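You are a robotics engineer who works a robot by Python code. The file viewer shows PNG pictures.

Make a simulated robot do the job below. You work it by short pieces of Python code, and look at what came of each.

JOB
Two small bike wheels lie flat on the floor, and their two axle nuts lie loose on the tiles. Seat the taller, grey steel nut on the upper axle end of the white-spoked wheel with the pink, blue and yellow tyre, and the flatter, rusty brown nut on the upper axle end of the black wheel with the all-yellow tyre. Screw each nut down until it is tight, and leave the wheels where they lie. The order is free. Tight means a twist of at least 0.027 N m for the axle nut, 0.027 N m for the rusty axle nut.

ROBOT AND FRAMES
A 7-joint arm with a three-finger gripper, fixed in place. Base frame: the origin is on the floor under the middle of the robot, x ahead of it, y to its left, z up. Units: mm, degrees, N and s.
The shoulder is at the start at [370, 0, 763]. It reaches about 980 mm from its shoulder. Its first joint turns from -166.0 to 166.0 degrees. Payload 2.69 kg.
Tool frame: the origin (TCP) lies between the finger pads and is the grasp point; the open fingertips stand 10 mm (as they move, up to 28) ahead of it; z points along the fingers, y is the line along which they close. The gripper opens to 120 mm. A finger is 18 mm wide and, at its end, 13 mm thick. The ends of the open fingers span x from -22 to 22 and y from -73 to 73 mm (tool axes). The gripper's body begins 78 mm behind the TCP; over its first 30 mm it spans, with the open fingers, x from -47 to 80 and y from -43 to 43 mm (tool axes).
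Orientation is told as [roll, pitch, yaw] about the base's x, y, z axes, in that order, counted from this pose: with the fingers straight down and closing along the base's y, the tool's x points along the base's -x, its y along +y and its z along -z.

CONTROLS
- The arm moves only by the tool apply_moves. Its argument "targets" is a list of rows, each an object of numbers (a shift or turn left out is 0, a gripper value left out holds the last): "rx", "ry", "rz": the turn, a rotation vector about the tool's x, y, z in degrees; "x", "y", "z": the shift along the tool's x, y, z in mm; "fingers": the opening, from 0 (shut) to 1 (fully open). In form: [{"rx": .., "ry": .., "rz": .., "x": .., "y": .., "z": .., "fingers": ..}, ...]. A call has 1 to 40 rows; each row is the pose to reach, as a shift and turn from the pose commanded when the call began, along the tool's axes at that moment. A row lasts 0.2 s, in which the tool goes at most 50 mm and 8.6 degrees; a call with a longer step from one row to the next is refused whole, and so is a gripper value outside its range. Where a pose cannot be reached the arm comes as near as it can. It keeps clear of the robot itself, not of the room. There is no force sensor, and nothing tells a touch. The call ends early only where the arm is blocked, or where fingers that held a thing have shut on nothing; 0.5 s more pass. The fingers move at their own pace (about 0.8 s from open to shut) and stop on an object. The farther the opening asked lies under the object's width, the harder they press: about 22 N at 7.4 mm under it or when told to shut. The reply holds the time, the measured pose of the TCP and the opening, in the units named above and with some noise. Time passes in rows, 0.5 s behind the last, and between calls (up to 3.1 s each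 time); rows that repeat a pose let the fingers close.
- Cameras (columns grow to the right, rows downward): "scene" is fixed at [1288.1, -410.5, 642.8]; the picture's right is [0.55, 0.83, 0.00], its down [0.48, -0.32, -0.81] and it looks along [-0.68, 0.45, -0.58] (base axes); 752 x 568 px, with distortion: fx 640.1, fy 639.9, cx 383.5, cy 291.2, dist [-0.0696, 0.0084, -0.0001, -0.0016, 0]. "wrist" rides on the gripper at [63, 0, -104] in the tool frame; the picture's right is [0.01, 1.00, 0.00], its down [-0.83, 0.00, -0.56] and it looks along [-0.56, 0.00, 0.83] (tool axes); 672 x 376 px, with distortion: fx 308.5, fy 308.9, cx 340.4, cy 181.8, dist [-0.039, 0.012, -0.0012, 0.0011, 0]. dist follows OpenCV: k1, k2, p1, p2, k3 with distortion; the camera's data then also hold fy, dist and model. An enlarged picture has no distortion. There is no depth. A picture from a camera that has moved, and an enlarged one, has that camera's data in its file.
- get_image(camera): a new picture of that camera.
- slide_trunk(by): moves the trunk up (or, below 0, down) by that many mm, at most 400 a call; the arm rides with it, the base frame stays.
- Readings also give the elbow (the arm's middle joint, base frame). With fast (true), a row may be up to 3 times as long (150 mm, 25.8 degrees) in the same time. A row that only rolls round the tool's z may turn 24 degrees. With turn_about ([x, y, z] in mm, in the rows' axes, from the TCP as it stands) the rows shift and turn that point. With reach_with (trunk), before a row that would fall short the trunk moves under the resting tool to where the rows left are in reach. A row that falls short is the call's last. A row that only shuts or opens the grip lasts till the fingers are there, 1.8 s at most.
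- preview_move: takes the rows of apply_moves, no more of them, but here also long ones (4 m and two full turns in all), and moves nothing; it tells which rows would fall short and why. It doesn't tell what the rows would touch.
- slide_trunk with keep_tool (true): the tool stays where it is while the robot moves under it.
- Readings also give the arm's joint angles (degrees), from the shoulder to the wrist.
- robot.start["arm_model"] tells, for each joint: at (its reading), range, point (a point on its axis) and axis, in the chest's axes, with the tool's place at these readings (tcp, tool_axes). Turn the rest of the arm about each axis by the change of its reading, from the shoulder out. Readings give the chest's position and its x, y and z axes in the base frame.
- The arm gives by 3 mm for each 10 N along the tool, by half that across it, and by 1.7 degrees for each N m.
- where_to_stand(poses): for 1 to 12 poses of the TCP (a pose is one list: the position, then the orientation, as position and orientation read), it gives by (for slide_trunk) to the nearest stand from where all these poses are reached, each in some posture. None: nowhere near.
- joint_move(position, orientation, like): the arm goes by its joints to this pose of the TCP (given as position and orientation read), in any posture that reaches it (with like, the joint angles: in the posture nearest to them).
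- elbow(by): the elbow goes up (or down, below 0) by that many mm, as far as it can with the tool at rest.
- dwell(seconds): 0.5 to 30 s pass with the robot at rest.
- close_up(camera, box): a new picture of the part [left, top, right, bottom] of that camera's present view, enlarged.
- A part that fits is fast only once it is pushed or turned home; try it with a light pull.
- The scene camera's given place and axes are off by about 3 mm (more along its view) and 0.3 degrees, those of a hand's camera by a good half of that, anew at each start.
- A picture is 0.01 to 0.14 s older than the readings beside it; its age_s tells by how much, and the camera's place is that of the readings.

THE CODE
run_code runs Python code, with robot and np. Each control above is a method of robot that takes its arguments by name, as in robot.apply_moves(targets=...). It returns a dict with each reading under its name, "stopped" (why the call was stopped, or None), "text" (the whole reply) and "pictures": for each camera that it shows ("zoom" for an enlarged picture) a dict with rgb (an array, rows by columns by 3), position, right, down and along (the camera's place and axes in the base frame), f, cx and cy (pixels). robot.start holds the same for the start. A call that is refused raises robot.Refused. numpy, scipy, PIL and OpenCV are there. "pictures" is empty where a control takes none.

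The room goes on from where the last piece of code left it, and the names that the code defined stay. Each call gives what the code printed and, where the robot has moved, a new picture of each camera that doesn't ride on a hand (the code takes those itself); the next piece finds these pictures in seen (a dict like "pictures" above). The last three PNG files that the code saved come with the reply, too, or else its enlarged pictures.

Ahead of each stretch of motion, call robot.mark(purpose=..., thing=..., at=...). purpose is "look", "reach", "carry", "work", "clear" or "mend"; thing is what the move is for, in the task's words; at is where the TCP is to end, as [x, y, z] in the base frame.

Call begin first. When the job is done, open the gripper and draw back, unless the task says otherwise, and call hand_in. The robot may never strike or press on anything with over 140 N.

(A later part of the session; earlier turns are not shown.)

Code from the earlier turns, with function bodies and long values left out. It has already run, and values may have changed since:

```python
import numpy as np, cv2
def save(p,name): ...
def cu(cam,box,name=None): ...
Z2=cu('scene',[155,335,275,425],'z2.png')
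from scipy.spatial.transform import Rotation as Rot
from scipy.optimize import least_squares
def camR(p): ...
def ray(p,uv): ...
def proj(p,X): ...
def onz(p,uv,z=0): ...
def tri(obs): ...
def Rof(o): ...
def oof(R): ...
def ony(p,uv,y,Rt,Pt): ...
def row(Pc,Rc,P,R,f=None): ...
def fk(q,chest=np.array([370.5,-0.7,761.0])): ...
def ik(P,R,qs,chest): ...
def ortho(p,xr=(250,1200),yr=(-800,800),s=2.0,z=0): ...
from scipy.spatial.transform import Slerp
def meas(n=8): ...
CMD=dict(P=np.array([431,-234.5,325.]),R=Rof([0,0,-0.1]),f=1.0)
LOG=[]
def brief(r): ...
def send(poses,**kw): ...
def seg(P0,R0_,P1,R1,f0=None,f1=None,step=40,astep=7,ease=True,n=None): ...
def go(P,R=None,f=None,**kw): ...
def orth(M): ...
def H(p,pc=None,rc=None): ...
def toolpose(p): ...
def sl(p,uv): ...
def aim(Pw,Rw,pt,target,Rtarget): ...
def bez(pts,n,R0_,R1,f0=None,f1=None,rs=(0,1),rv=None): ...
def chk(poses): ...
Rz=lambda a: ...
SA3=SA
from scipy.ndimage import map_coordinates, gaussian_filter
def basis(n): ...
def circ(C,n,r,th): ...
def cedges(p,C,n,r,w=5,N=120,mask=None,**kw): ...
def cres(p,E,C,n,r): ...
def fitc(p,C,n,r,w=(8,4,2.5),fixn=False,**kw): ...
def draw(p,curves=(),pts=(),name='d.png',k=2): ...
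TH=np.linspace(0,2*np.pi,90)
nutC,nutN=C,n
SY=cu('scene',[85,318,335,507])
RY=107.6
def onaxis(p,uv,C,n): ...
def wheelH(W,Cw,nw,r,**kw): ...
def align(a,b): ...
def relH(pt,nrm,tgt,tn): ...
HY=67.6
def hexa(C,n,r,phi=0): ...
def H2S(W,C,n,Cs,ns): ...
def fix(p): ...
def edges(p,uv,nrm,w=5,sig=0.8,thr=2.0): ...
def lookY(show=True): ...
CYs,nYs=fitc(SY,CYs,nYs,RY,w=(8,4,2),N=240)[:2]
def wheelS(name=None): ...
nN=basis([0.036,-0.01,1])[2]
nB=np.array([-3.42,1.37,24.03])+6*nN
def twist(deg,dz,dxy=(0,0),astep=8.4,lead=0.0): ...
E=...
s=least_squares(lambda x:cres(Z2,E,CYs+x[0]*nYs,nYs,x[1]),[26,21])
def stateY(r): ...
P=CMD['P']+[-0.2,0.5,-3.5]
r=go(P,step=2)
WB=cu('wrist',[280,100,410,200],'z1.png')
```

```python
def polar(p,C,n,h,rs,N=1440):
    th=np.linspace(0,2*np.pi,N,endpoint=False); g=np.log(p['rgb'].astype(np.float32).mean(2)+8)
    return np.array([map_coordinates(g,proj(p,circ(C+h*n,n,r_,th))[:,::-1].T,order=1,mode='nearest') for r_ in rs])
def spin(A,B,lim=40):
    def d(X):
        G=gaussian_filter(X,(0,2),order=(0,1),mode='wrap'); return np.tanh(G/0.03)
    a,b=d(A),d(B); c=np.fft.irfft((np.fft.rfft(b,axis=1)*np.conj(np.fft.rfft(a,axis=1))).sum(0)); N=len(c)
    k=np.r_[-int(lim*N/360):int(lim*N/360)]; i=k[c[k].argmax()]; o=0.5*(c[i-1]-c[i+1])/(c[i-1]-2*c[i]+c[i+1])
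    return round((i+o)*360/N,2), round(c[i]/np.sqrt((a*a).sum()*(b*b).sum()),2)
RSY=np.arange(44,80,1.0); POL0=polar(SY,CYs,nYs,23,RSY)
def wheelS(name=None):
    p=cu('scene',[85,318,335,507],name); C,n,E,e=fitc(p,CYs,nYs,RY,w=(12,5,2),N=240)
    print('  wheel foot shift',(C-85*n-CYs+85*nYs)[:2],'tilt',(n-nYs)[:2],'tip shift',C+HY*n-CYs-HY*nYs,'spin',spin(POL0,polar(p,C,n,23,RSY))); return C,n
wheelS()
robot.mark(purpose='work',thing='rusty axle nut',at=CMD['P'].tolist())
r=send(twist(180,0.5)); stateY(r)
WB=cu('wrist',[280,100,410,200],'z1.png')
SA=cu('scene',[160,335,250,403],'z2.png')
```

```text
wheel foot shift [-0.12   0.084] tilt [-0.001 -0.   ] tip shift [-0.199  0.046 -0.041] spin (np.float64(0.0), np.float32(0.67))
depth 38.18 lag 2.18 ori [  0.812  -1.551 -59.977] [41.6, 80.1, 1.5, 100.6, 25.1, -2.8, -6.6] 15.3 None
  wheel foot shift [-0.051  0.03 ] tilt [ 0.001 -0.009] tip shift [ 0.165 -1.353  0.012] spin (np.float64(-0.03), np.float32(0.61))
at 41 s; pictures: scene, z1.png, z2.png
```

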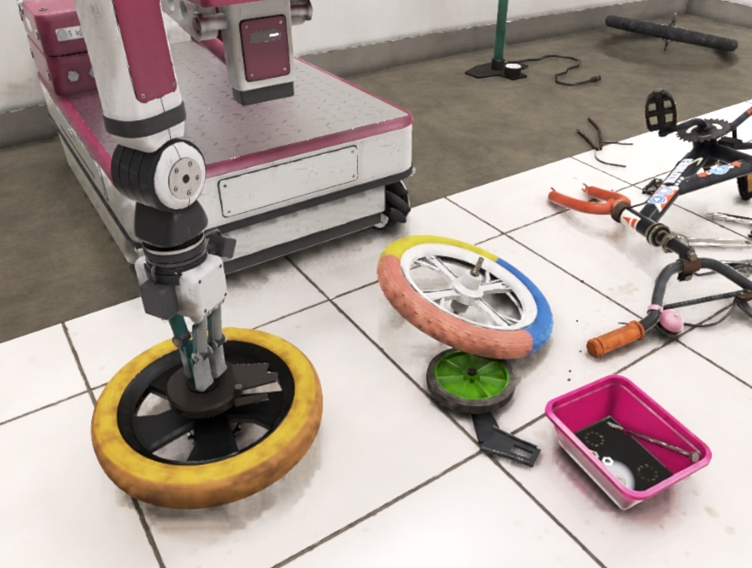

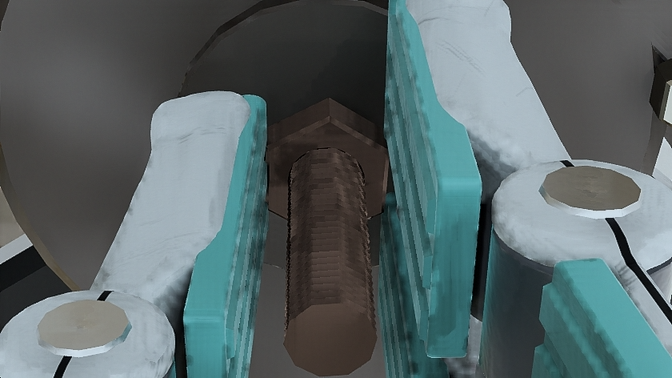

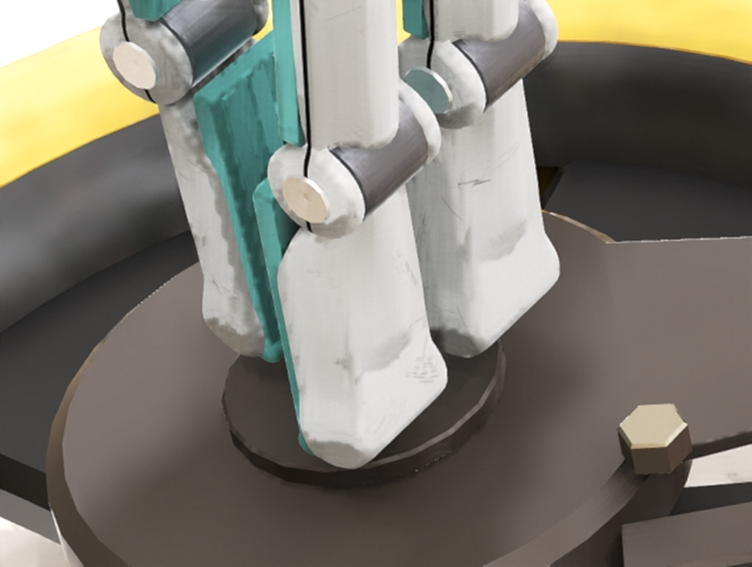

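```python
poses=twist(240,0.7,(0,0.4))
if chk(poses):
    r=send(poses); stateY(r)
    WB=cu('wrist',[280,100,410,200],'z1.png')
    SA=cu('scene',[160,335,250,403],'z2.png')
```

```text
n 29 max step 0.3255311784681864 8.275862068965548
every row is in reach
depth 39.06 lag 1.99 ori [ 0.377 -1.762 59.848] [73.6, 92.0, 37.4, 98.3, 78.1, -37.3, 150.9] 15.3 None
  wheel foot shift [-0.045  0.043] tilt [-0.003  0.003] tip shift [-0.434  0.449  0.016] spin (np.float64(0.06), np.float32(0.65))
at 48 s; pictures: scene, z1.png, z2.png
```

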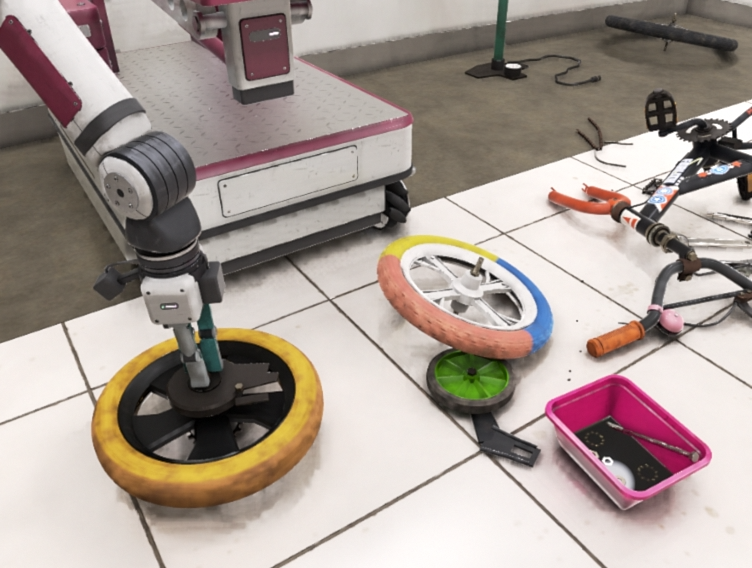

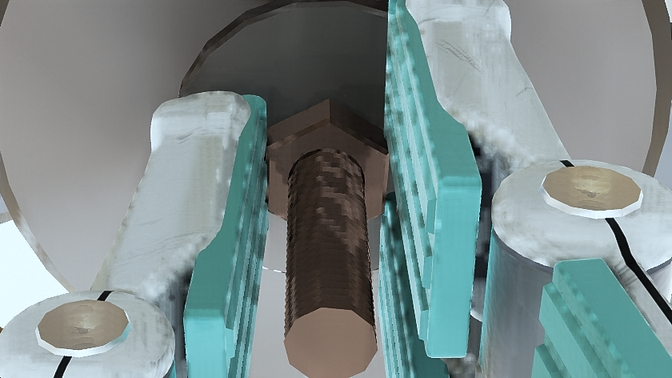

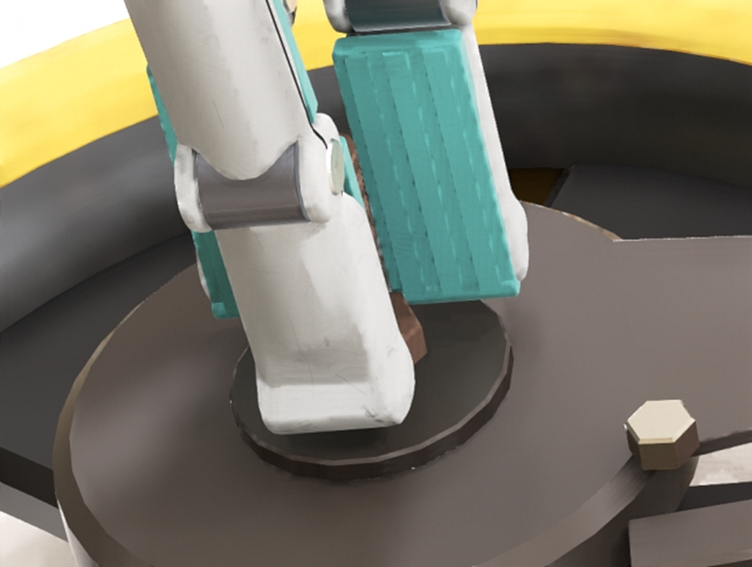

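```python
WB=cu('wrist',[305,118,385,166])
im=WB['rgb'].astype(float); q=dict(H(WB)); q['rgb']=(255*(im/255)**0.6).astype(np.uint8)
draw(q,[hexa(nB,nN,8.66),hexa(nB-5.5*nN,nN,8.66)],name='z1.png')
```

```text
at 48 s; pictures: z1.png
```

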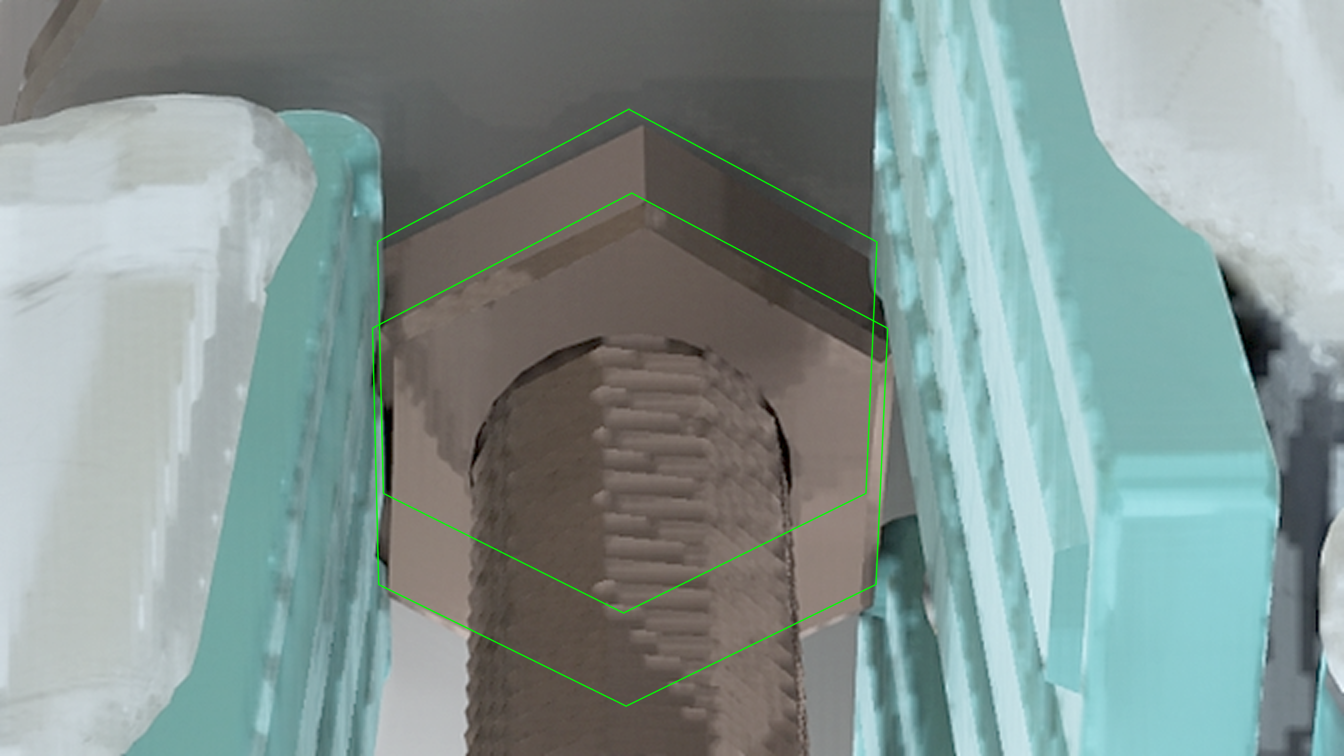

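```python
AXY=np.array([698.75,-277.45]); piv=np.array([0,0,27.])
def Rl(a): return Rot.from_euler('z',a,degrees=True).as_matrix()   # roll about tool z (positive = clockwise from above)
R=Rof([0.08,0.08,57.6]); P=np.r_[AXY,148.4]
Rm=Slerp([0,1],Rot.from_matrix([CMD['R'],R]))(0.5).as_matrix()
poses=[(CMD['P']+[0,0,1.8],CMD['R'],None),(CMD['P']+[0,0,1.8],CMD['R'],30/120),(P,R,None)]
angs=np.cumsum(np.r_[8,14,np.full(22,19.818),14,8]); angs*=480/angs[-1]
poses+=[(P,R@Rl(-a),None) for a in angs]
if chk(poses):
    robot.mark(purpose='work',thing='rusty axle nut',at=P.tolist())
    r=send(poses); brief(r); lookY(); Cs,ns=wheelS()
    WB=cu('wrist',[280,100,410,200],'z1.png')
    SA=cu('scene',[165,345,245,405],'z2.png')
```

```text
n 29 max step 1.8000000000000114 19.818165151376302
would fall short: row 14, 15, 16, 17, 18 (row 14: joint 5, 7 at its end (1 is at the shoulder); short by 3.0 mm and 83.0 degrees; another posture of the arm reaches the last pose; with reach_with the robot looks for a place from which the rows are in reach)
at 48 s; pictures: scene
```

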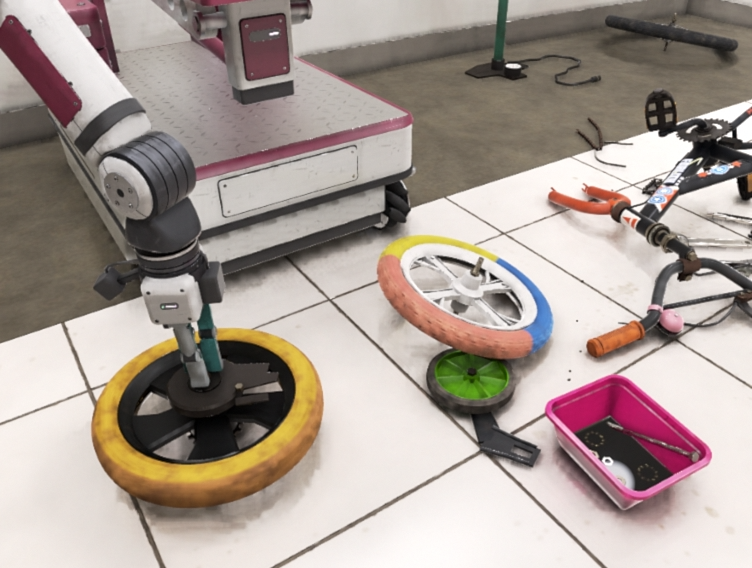

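```python
def rows_of(poses):
    rows=[row(CMD['P'],CMD['R'],*p) for p in poses]; prev=np.zeros(3)
    for q in rows:
        v=np.array([q['rx'],q['ry'],q['rz']]); a=np.linalg.norm(v); ax=v/a if a>1e-6 else np.array([0,0,1.])
        v=min([ax*(a+360*k) for k in (-2,-1,0,1,2)],key=lambda c:np.linalg.norm(c-prev)); prev=v
        q['rx'],q['ry'],q['rz']=[round(float(t),4) for t in v]
    return rows
def send(poses,**kw):
    r=robot.apply_moves(targets=rows_of(poses),**kw)
    CMD['P']=np.array(poses[-1][0],float); CMD['R']=poses[-1][1].copy()
    for _,_,f in poses:
        if f is not None: CMD['f']=f
    if r['stopped']: print('STOPPED',r['text'])
    LOG.append((CMD['P'].copy(),CMD['R'].copy(),{k:v for k,v in r.items() if k!='pictures'}))
    return r
def chk(poses):
    P=[CMD['P']]+[p[0] for p in poses]; R=[CMD['R']]+[p[1] for p in poses]
    print('n',len(poses),'max step',max(np.linalg.norm(a-b) for a,b in zip(P,P[1:])),max(np.degrees(Rot.from_matrix(a.T@b).magnitude()) for a,b in zip(R,R[1:])))
    t=robot.preview_move(targets=rows_of(poses))['text']; print(t); return t.startswith('every')
def roll(deg,dz=0,lead=0,astep=16,shift=(0,0,0)):
    n=max(1,int(np.ceil(abs(deg)/astep))); w=np.r_[0.35,0.7,np.ones(n-2),0.7,0.35] if n>=3 else np.ones(n)
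    s=np.cumsum(w)/w.sum()
    return [(CMD['P']+CMD['R'][:,2]*(dz*t+lead*min(1,(i+1)/min(2,len(s))))+np.array(shift)*min(1,(i+1)/min(3,len(s))),CMD['R']@Rl(deg*t),None) for i,t in enumerate(s)]
robot.mark(purpose='work',thing='rusty axle nut',at=P.tolist())
r=send(poses[:3]); brief(r); wheelS()
poses=roll(-480)
if chk(poses):
    r=send(poses); brief(r); lookY(); Cs,ns=wheelS()
WB=cu('wrist',[280,100,410,200],'z1.png')
SA=cu('scene',[165,345,245,405],'z2.png')
```

```text
t 50.2 pos [699.1, -278.8, 147.1] ori [0.1, -0.2, 57.9] w 30.5 q [72.7, 91.9, 37.2, 99.0, 75.7, -38.5, 156.1] stop None | cmd [ 698.75 -277.45  148.4 ] [ 0.08  0.08 57.6 ]
  wheel foot shift [-0.006  0.039] tilt [ 0. -0.] tip shift [ 0.021 -0.014  0.025] spin (np.float64(-0.04), np.float32(0.66))
n 32 max step 0.0 15.946843853820656
Traceback (most recent call last):
  File "code42", line 28, in <module>
    if chk(poses):
       ~~~^^^^^^^
  File "code42", line 20, in chk
    t=robot.preview_move(targets=rows_of(poses))['text']; print(t); return t.startswith('every')
      ~~~~~~~~~~~~~~~~~~^^^^^^^^^^^^^^^^^^^^^^^^
Refused: -415.4153 is not a number from -400 to 400
at 50 s; pictures: scene, 195_zoom.png
```

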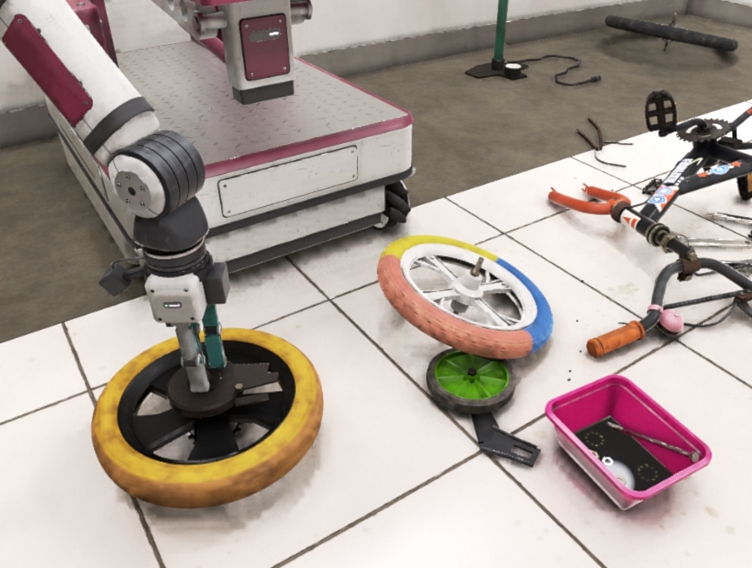

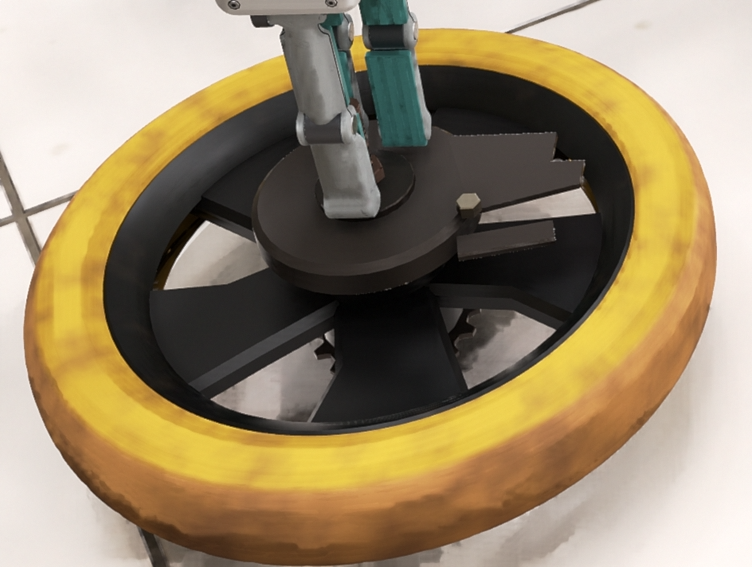

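```python
for d in (-300,-180):
    poses=roll(d)
    if not chk(poses): break
    r=send(poses); brief(r); lookY(); Cs,ns=wheelS()
    if d==-300: SA1=cu('scene',[175,352,235,397],'z3.png')
    if np.linalg.norm(ns-nYs)>0.02: break
WB=cu('wrist',[280,100,410,200],'z1.png')
SA=cu('scene',[175,352,235,397],'z2.png')
```

```text
n 21 max step 0.0 15.70680628272254
every row is in reach
t 54.9 pos [700.1, -279.6, 146.9] ori [0.3, -0.2, -2.3] w 30.5 q [49.4, 81.2, 10.5, 99.1, 89.8, -10.0, -135.3] stop None | cmd [ 698.75 -277.45  148.4 ] [-0.029  0.109 -2.4  ]
pose [ 698.717 -279.117  146.638] [ 0.177 -0.034 -2.488] tipH free [-2.841  0.859 -8.968] [-0.001  0.004 -1.   ] fixed [-2.727  0.685 -8.96 ] [-0.001  0.003 -1.   ] 135 0.08 0.08
  wheel foot shift [-0.059  0.065] tilt [ 0. -0.] tip shift [-0.003 -0.011  0.003] spin (np.float64(-0.01), np.float32(0.68))
n 14 max step 0.0 14.876033057851268
would fall short: row 4 (row 4: joint 7 at its end (1 is at the shoulder); short by 1.0 mm and 7.0 degrees; another posture of the arm reaches the last pose; with reach_with the robot looks for a place from which the rows are in reach)
at 55 s; pictures: scene, z3.png, z1.png, z2.png
```

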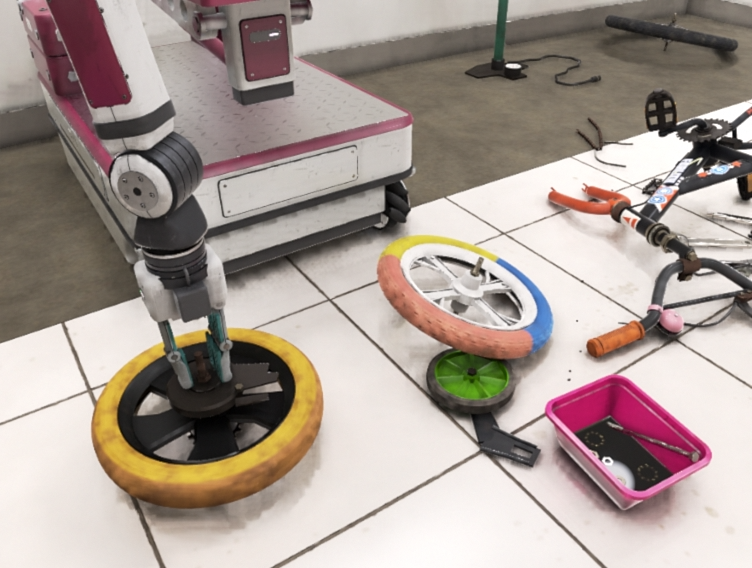

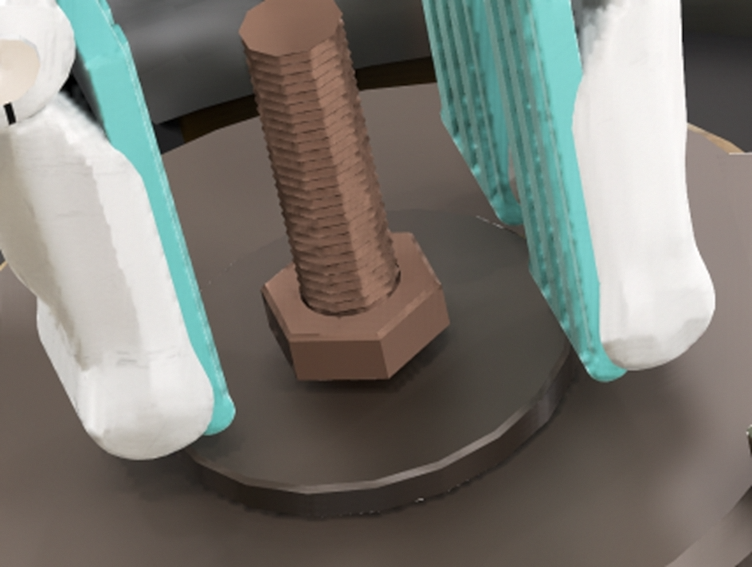

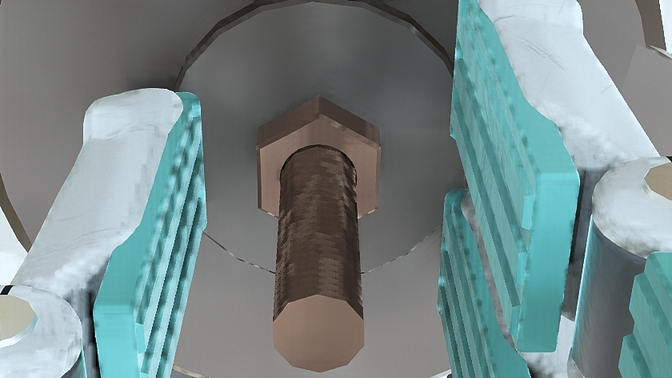

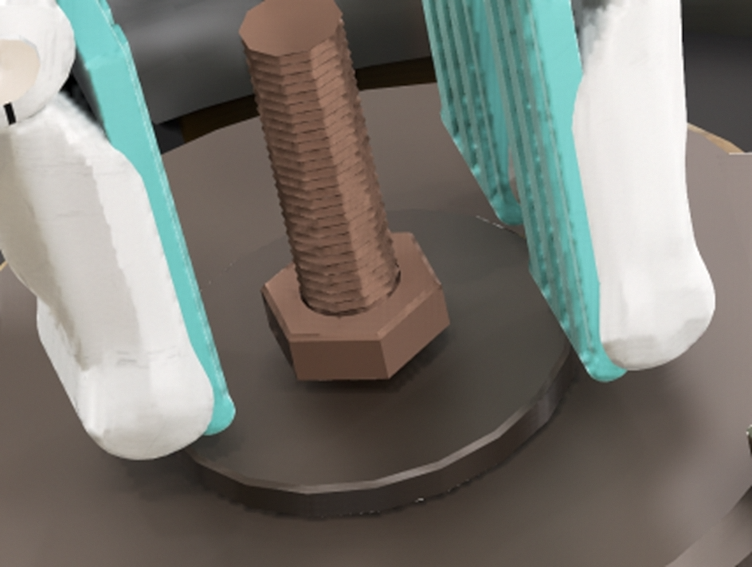

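```python
def fithex(p,uv,C,n,h0,r0=8.66,free_r=False):
    uv=np.array(uv,float); a,b,n=basis(n)
    d=ray(p,uv); t=((C+h0*n-p['position'])@n)/(d@n); X=p['position']+d*t[:,None]-C
    an=np.degrees(np.arctan2(X@b,X@a)); k=np.round((an-an[0])/60)
    f=lambda x:(proj(p,circ(C+x[0]*n,n,x[2] if free_r else r0,np.radians(x[1]+60*k)))-uv).ravel()
    s=least_squares(f,[h0,an[0],r0]); return s.x,s.fun
x,f=fithex(SA,[(297,380),(387,379),(450,322)],Cs,ns,29); print(x,f,HY-x[0])
x,f=fithex(SA,[(297,380),(387,379),(450,322)],Cs,ns,29,free_r=True); print(x,f,HY-x[0])
x,f=fithex(SA,[(261,291),(288,342),(381,340),(443,283),(411,231)],Cs,ns,34,free_r=True); print(x,f,HY-x[0])
print('tip',onaxis(SA,(290.5,21),Cs,ns))
E=np.array([(207,452),(250,474),(307,484),(372,481),(435,462),(493,430),(538,389),(480,216),(520,233),(232,260)],float)
s=least_squares(lambda x:cres(SA,E,Cs+x[0]*ns,ns,x[1]),[26,21]); print('washer',s.x,s.fun, 'seat depth',HY-s.x[0])
im=SA['rgb'].astype(float); q=dict(SA); q['rgb']=np.clip((im-50)*2.5,0,255).astype(np.uint8)
draw(q,[circ(Cs+s.x[0]*ns,ns,s.x[1],TH)],name='z1.png')
```

```text
[ 29.265 -62.182   8.66 ] [ 0.29  -0.178  0.75  -1.097 -1.698  1.411] 38.33547852939793
[ 29.341 -62.222   8.794] [-0.852  0.068  1.012 -0.838 -0.448  0.841] 38.25897106044466
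[  34.285 -121.207    8.789] [-2.904 -1.134  0.523  0.617  0.009 -0.406 -1.453  0.909 -0.83   1.079] 33.31548912358541
tip (np.float64(67.98239549298958), np.float64(0.09625466601956925))
washer [27.005 19.555] [-6.246 -2.723 -0.136  3.269  2.322  0.897  0.583  0.511  1.163  0.356] seat depth 40.595370968168666
at 55 s; pictures: z1.png
```

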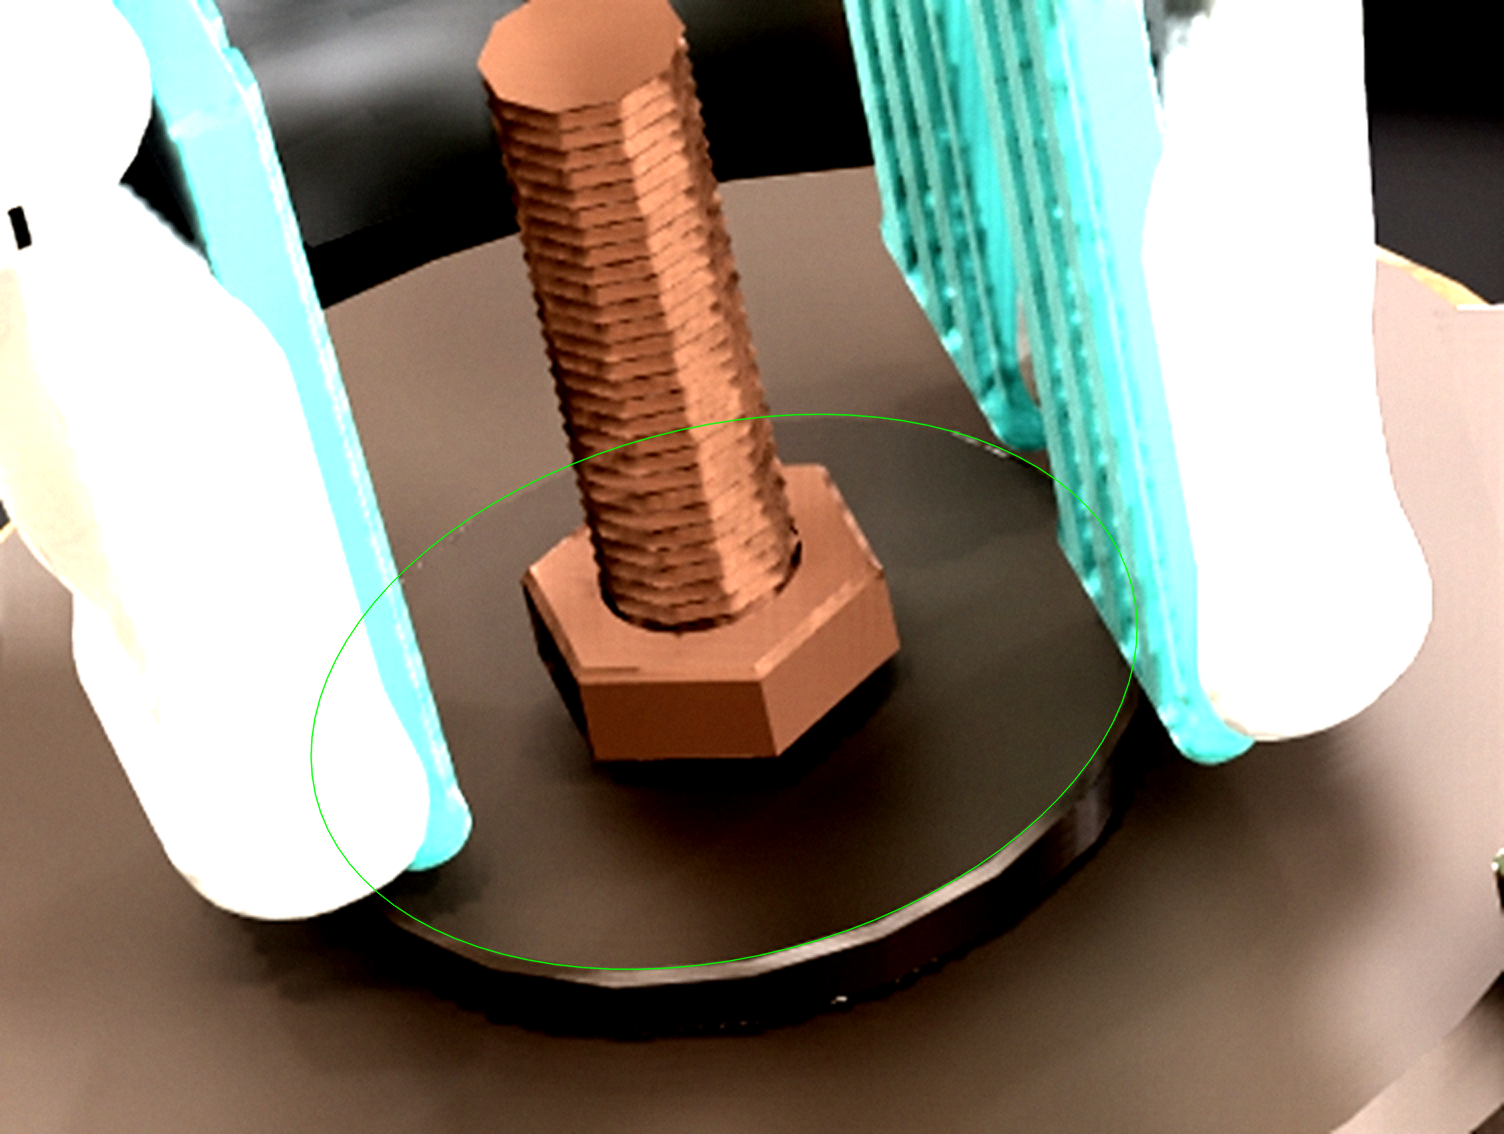

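```python
def stroke(deg,pitch=1.0,lead=0.6,close=True):
    pre=[(CMD['P'].copy(),CMD['R'].copy(),0.0)] if close else []
    poses=pre+roll(deg,dz=pitch*deg/360,lead=lead)
    if not chk(poses): raise RuntimeError('reach')
    try: return send(poses)
    except robot.Refused as e:
        print('refused',e)
        return send(pre+roll(deg,dz=pitch*deg/360,lead=lead,astep=8.5))
def back(deg,unload=0.6,f=27/120):
    P=CMD['P']-CMD['R'][:,2]*unload
    poses=[(CMD['P'].copy(),CMD['R'].copy(),f)]+[(P,R,None) for _,R,_ in roll(-deg)]
    if not chk(poses): raise RuntimeError('reach')
    return send(poses)
robot.mark(purpose='work',thing='rusty axle nut',at=CMD['P'].tolist())
r=stroke(300); Cs,ns=stateY(r)
WB=cu('wrist',[280,100,410,200],'z1.png')
```

```text
n 22 max step 0.3305410122164046 15.70680628272254
every row is in reach
depth 39.6 lag 0.88 ori [ 0.074 -0.156 57.319] [70.0, 90.0, 34.0, 98.8, 77.6, -34.9, 157.8] 15.3 None
  wheel foot shift [-0.044  0.034] tilt [-0.005  0.003] tip shift [-0.856  0.475  0.016] spin (np.float64(0.05), np.float32(0.61))
at 60 s; pictures: scene, z1.png
```

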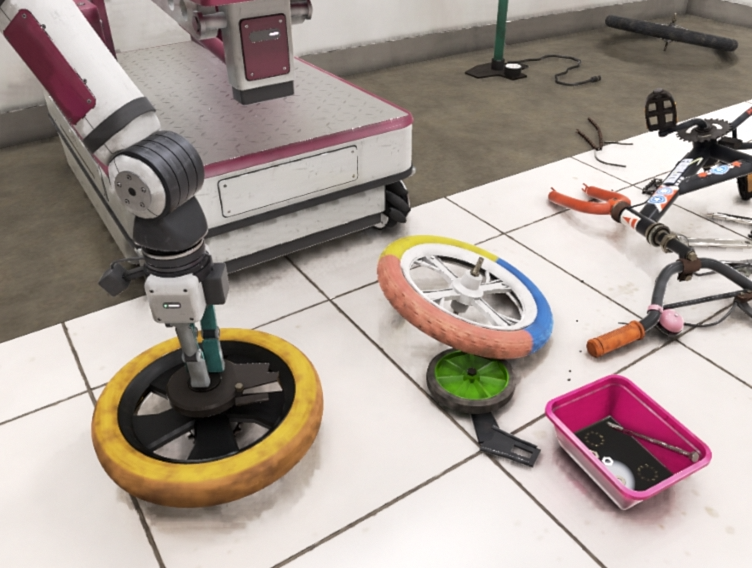

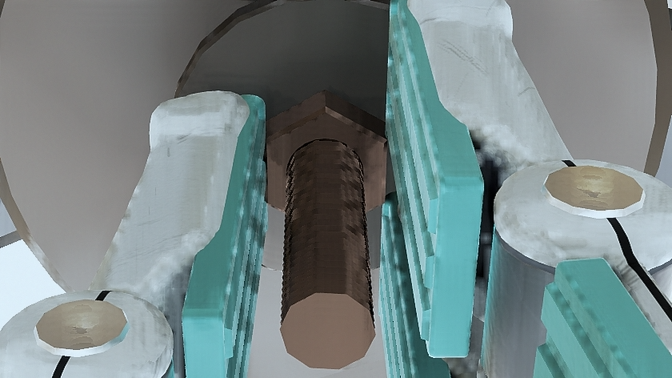

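```python
def back(deg,unload=0.6,f=27/120):
    P=CMD['P']-CMD['R'][:,2]*unload
    poses=[(P,CMD['R'].copy(),None),(P,CMD['R'].copy(),f)]+[(P,R,None) for _,R,_ in roll(-deg,astep=20)]
    if not chk(poses): raise RuntimeError('reach')
    return send(poses)
def hexfit(p,C,n,h,ph,hh=5.2,r0=8.7,ws=(8,4,2.5),name=None):
    """fit height and phase of a hex nut on a known axis from its visible edges"""
    a,b,n=basis(n); x=np.array([h,ph],float)
    def segs(x):
        B=hexa(C+x[0]*n,n,r0,x[1]); T=B+hh*n; c=B.mean(0); out=[]
        B0=hexa(C+h*n,n,r0,ph); c0=B0.mean(0); v=p['position']-c0; v-=n*(v@n); v/=np.linalg.norm(v)
        vis=[((B0[i]+B0[(i+1)%6])/2-c0)@v/7.5>0.3 for i in range(6)]
        for i in range(6):
            j=(i+1)%6
            if vis[i]: out.append((B[i],B[j]))
            if vis[i] and vis[i-1]: out.append((B[i],T[i]))
        return out
    for w in ws:
        Es=[]
        for A,B in segs(x):
            uv=proj(p,A+(B-A)*np.linspace(.15,.85,14)[:,None]); t=uv[-1]-uv[0]; nr=np.array([t[1],-t[0]])/np.linalg.norm(t)
            Es.append(edges(p,uv,[nr]*len(uv),w,thr=1.0))
        def f(x):
            o=[]
            for (A,B),E in zip(segs(x),Es):
                u=proj(p,[A,B]); t=u[1]-u[0]; o+=list((E-u[0])@np.array([t[1],-t[0]])/np.linalg.norm(t))
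            return np.array(o)
        s=least_squares(f,x,loss='cauchy'); x=s.x
    if name: draw(p,[hexa(C+x[0]*n,n,r0,x[1]),hexa(C+(x[0]+hh)*n,n,r0,x[1])],Es,name,1)
    return x,np.median(abs(s.fun))
print('before',hexfit(SA,CYs,nYs,29.3,-2.2))
r=back(300); brief(r); lookY(); Cs,ns=wheelS()
SA=cu('scene',[175,352,235,397]); print(hexfit(SA,Cs,ns,28.5,-2.2,name='z2.png'))
WB=cu('wrist',[280,100,410,200],'z1.png')
```

```text
before (array([29.229, -1.977]), np.float64(0.11784252038128043))
n 19 max step 0.6000000000000001 19.867549668874208
every row is in reach
t 64.4 pos [699.2, -277.8, 143.9] ori [0.2, -0.2, -2.1] w 26.5 q [48.1, 81.2, 9.0, 99.2, 87.5, -8.6, -132.0] stop None | cmd [ 698.748 -277.45   147.567] [-0.029  0.109 -2.4  ]
pose [ 698.698 -277.647  147.005] [ 0.097 -0.186 -2.192] tipH free [ -4.014  -0.28  -10.399] [-0.     0.004 -1.   ] fixed [ -4.513  -0.61  -10.447] [-0.003  0.002 -1.   ] 132 0.08 0.07
  wheel foot shift [-0.091  0.069] tilt [-0.  0.] tip shift [-0.094  0.079 -0.022] spin (np.float64(-0.02), np.float32(0.67))
(array([28.387, -1.977]), np.float64(0.2481723380472952))
at 64 s; pictures: scene, z2.png, z1.png
```

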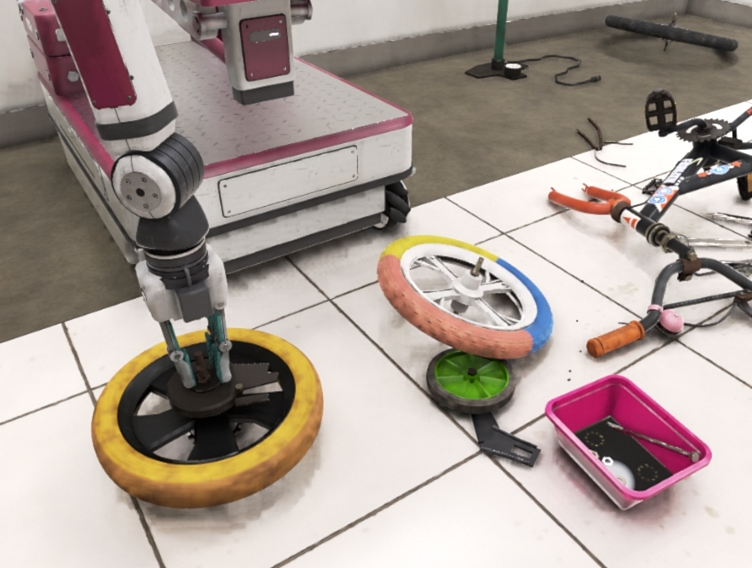

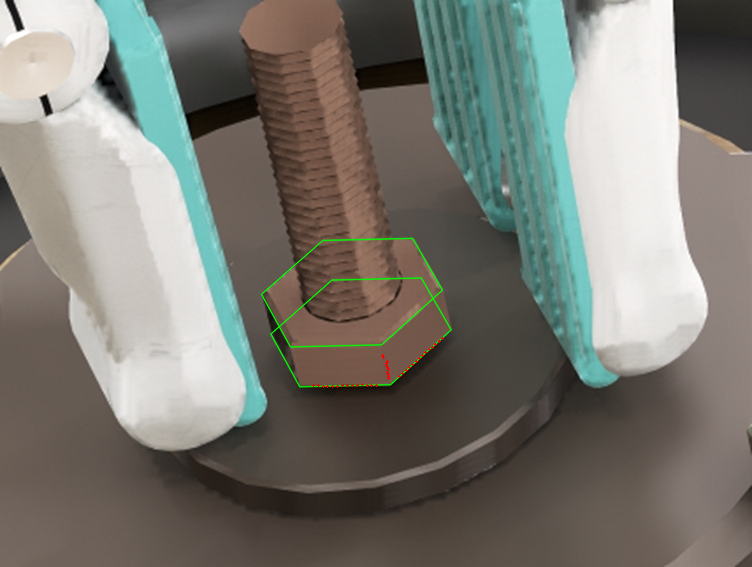

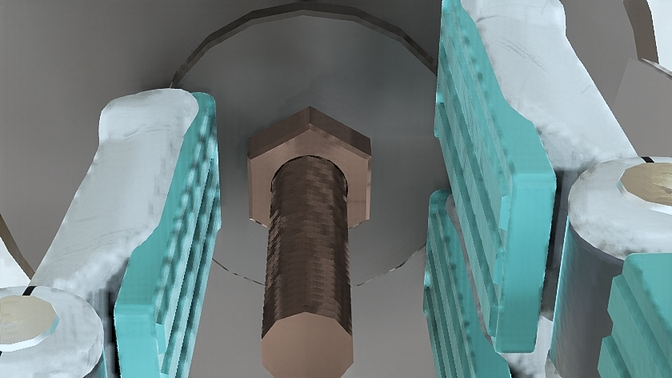

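```python
def stroke(deg,pitch=1.0,lead=0.6,close=True,shift=(0,0,0)):
    sh=np.array(shift,float); pre=[]
    if close:
        if sh.any(): pre.append((CMD['P']+sh,CMD['R'].copy(),None))
        pre.append((CMD['P']+sh,CMD['R'].copy(),0.0))
    poses=pre+[(P+sh,R,f) for P,R,f in roll(deg,dz=pitch*deg/360,lead=lead)]
    if not chk(poses): raise RuntimeError('reach')
    return send(poses)
robot.mark(purpose='work',thing='rusty axle nut',at=CMD['P'].tolist())
r=stroke(300,shift=(0.6,-0.7,0)); Cs,ns=stateY(r)
WB=cu('wrist',[280,100,410,200],'z1.png')
q=dict(SA3); q['rgb']=np.clip((SA3['rgb'][270:530,280:450].astype(float)-40)*2.2,0,255).astype(np.uint8); q['cx']-=280; q['cy']-=270
draw(q,[circ(CYs+67.7*nYs,nYs,4.7,TH),circ(CYs+26.2*nYs,nYs,4.7,TH)],name='z2.png',k=4)
```

```text
n 23 max step 0.921954445729295 15.706806282722546
every row is in reach
depth 41.49 lag -0.17 ori [-0.144 -0.165 57.638] [40.3, 81.2, 0.3, 98.4, 165.0, -0.4, 97.1] 15.2 None
  wheel foot shift [-0.076  0.072] tilt [ 0.    -0.001] tip shift [-0.043 -0.059 -0.001] spin (np.float64(-0.06), np.float32(0.7))
at 69 s; pictures: scene, z1.png, z2.png
```

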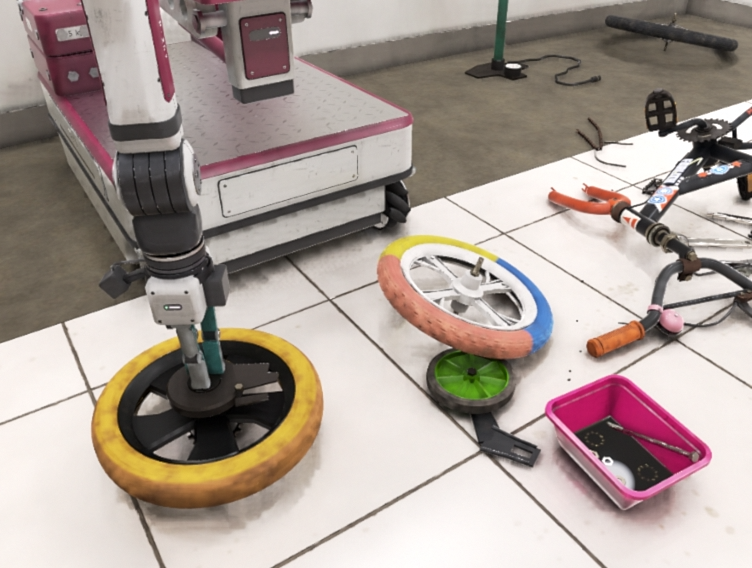

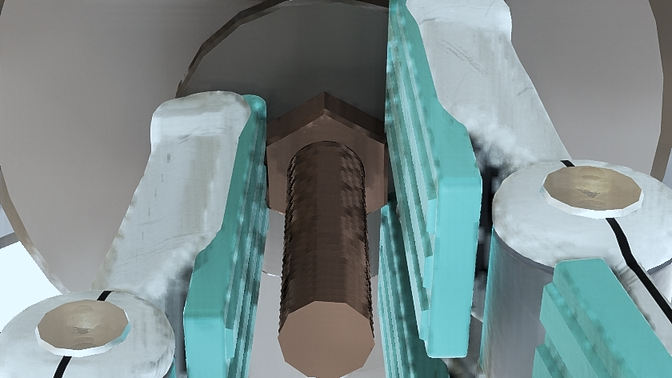

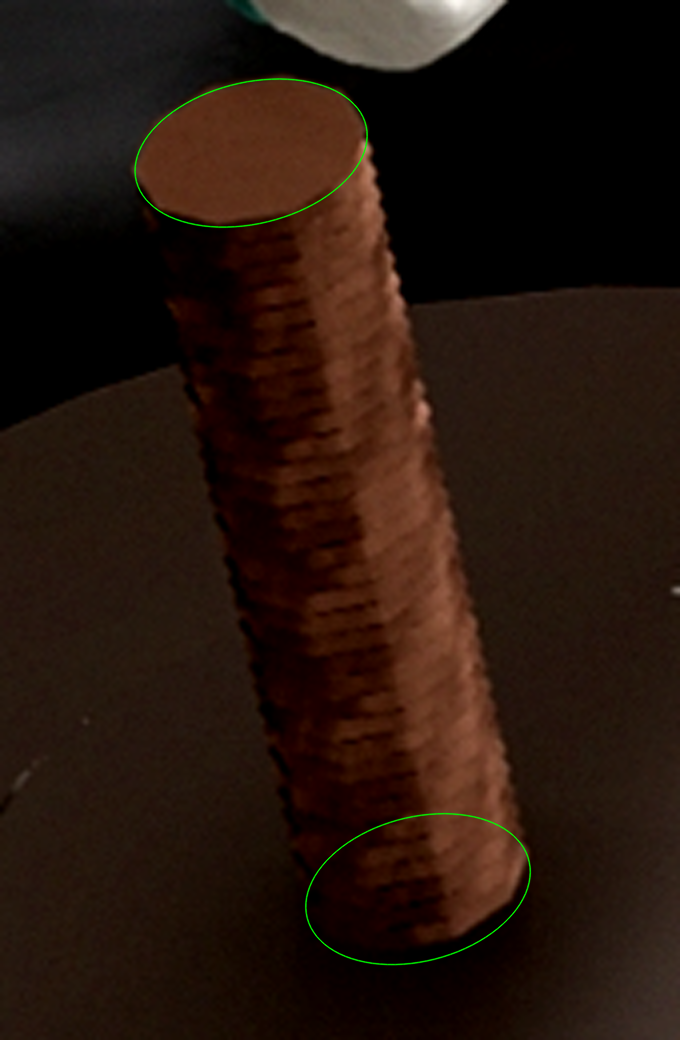

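```python
r=back(300,unload=0.7); brief(r); lookY(); Cs,ns=wheelS()
SA=cu('scene',[175,352,235,397]); print(hexfit(SA,Cs,ns,27.6,-2.2,name='z2.png'))
WB=cu('wrist',[280,100,410,200],'z1.png')
```

```text
n 19 max step 0.6999999999999954 19.867549668874215
every row is in reach
t 73.8 pos [699.8, -280.2, 145.6] ori [0.2, 0.3, -2.2] w 26.9 q [48.9, 81.8, 10.1, 98.3, 91.2, -10.1, -136.5] stop None | cmd [ 699.347 -278.151  146.833] [-0.029  0.109 -2.4  ]
pose [ 700.25  -278.215  146.257] [ 0.027  0.222 -2.255] tipH free [-2.265  1.536 -9.913] [ 0.007  0.003 -1.   ] fixed [-2.795  1.187 -9.962] [ 0.004  0.    -1.   ] 140 0.08 0.08
  wheel foot shift [-0.098  0.077] tilt [ 0. -0.] tip shift [-0.056  0.035 -0.015] spin (np.float64(-0.03), np.float32(0.67))
(array([27.572, -0.065]), np.float64(0.19652387234422128))
at 74 s; pictures: scene, z2.png, z1.png
```

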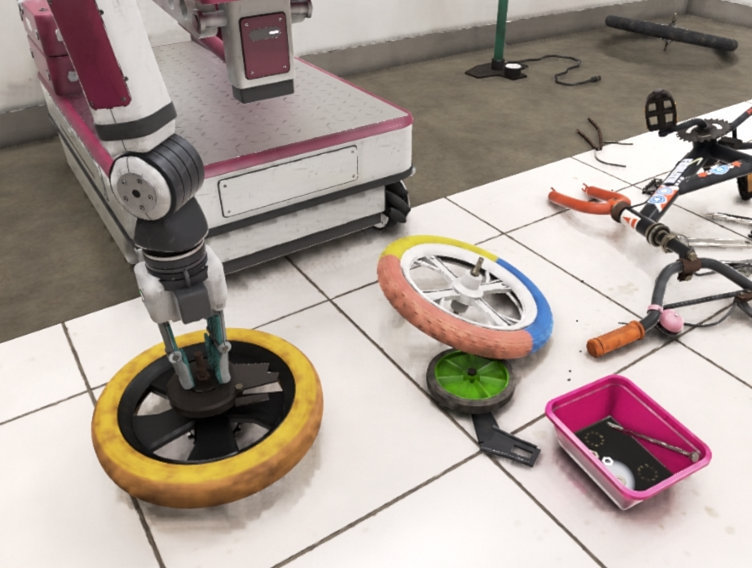

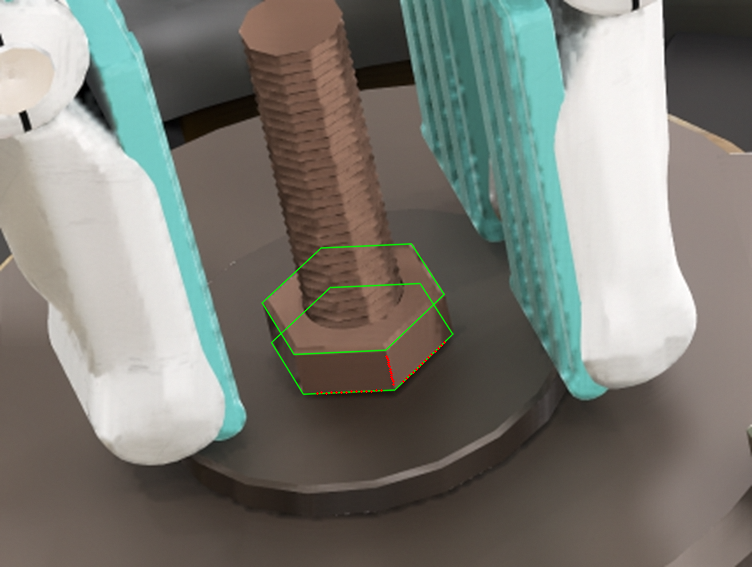

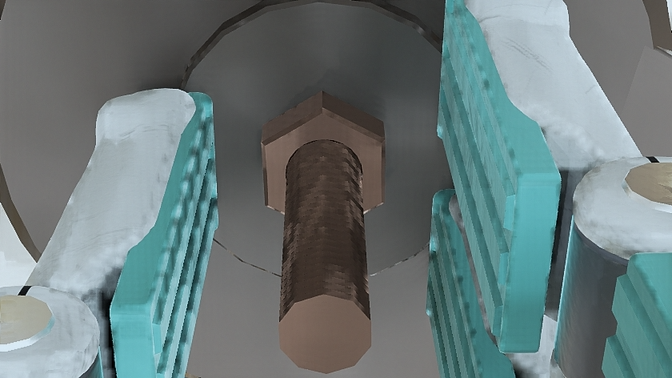

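```python
SP={}
def wheelS(name=None):
    p=cu('scene',[85,318,335,507],name); C,n,E,e=fitc(p,CYs,nYs,RY,w=(12,5,2),N=240); SP['s']=spin(POL0,polar(p,C,n,23,RSY))
    print('  wheel foot shift',(C-85*n-CYs+85*nYs)[:2],'tilt',(n-nYs)[:2],'spin',SP['s']); return C,n
def nip(deg,dz,n=2):
    return send([(CMD['P']+CMD['R'][:,2]*dz*(i+1)/n,CMD['R']@Rl(deg*(i+1)/n),None) for i in range(n)])
robot.mark(purpose='work',thing='rusty axle nut',at=CMD['P'].tolist())
r=stroke(72,lead=2.0); tot=72; Cs,ns=stateY(r)
while abs(SP['s'][0])<0.8 and tot<285 and np.linalg.norm(ns-nYs)<0.03 and not r['stopped']:
    r=nip(22,22/360); tot+=22; print(tot,end=' '); Cs,ns=stateY(r)
WB=cu('wrist',[280,100,410,200],'z1.png')
SA=cu('scene',[160,335,250,403],'z2.png')
```

```text
n 8 max step 1.0274509803921508 14.117647058823543
every row is in reach
depth 40.37 lag 2.45 ori [ -0.216   0.217 -74.236] [49.0, 81.9, 10.2, 98.3, 91.3, -10.0, -64.8] 15.3 None
  wheel foot shift [-0.275  0.59 ] tilt [0.005 0.004] spin (np.float64(-2.24), np.float32(0.27))
at 76 s; pictures: scene, z1.png, z2.png
```

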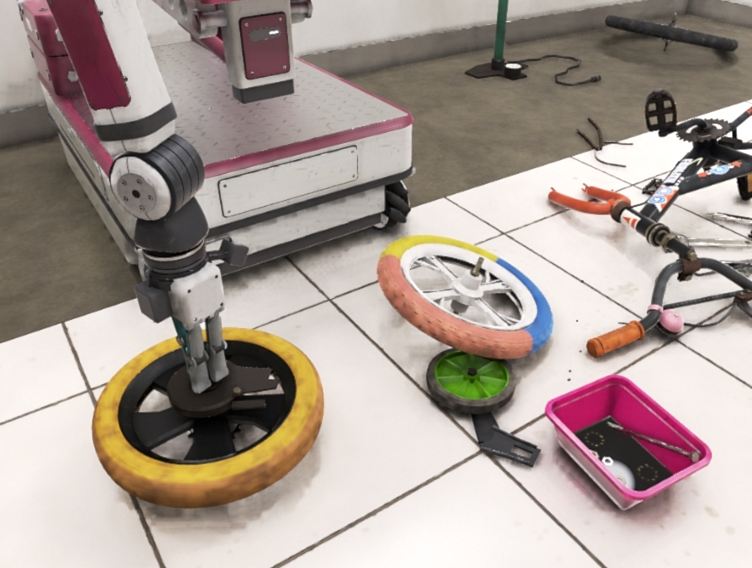

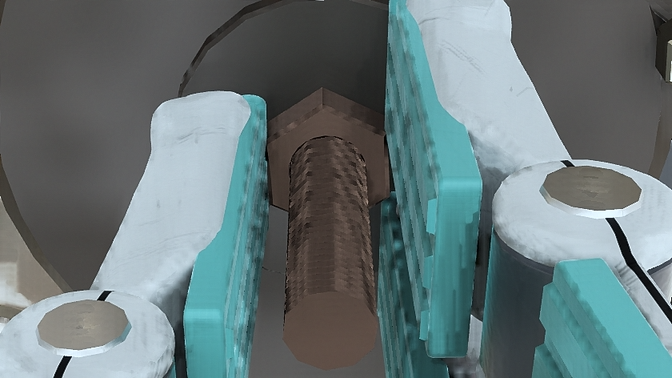

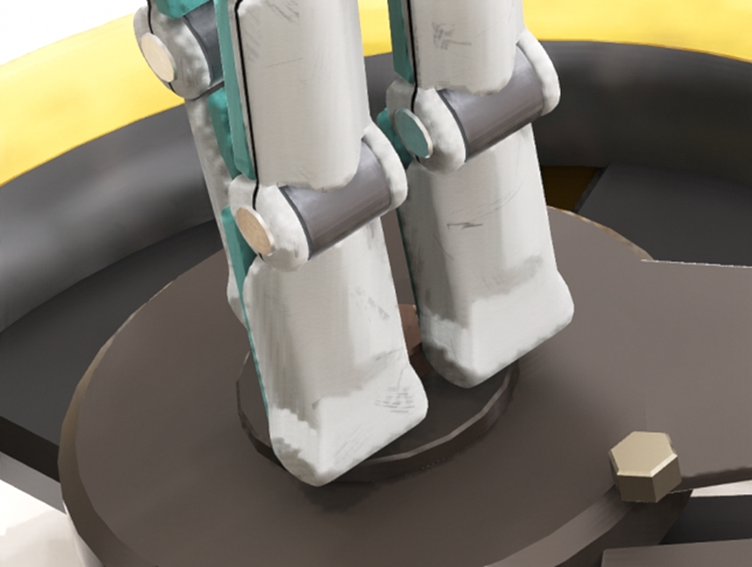

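```python
def angle_on(p,uv,C,n,h):
    a,b,n=basis(n); d=ray(p,uv); t=((C+h*n-p['position'])@n)/(d@n); X=p['position']+d*t[:,None]-C; return np.degrees(np.arctan2(X@b,X@a))
a0=angle_on(Z2,(528,320),CYs,nYs,29); print(a0,angle_on(SA,(641,452),Cs,ns,29)-a0)
robot.mark(purpose='work',thing='rusty axle nut',at=CMD['P'].tolist())
P=CMD['P']-[0,0,3.2]
r=send([(CMD['P']-[0,0,1.8],CMD['R'],None),(P,CMD['R'],None),(P,CMD['R']@Rl(7),None)]); Cs,ns=stateY(r)
WB=cu('wrist',[280,100,410,200],'z1.png')
SA=cu('scene',[160,335,250,403],'z2.png')
```

```text
[39.232] [-7.748]
depth 42.62 lag 3.4 ori [ -0.237   0.323 -81.468] [49.1, 82.2, 10.2, 97.9, 92.6, -10.0, -58.9] 15.3 None
  wheel foot shift [-0.21  0.58] tilt [0.009 0.005] spin (np.float64(-2.42), np.float32(0.26))
at 77 s; pictures: scene, z1.png, z2.png
```

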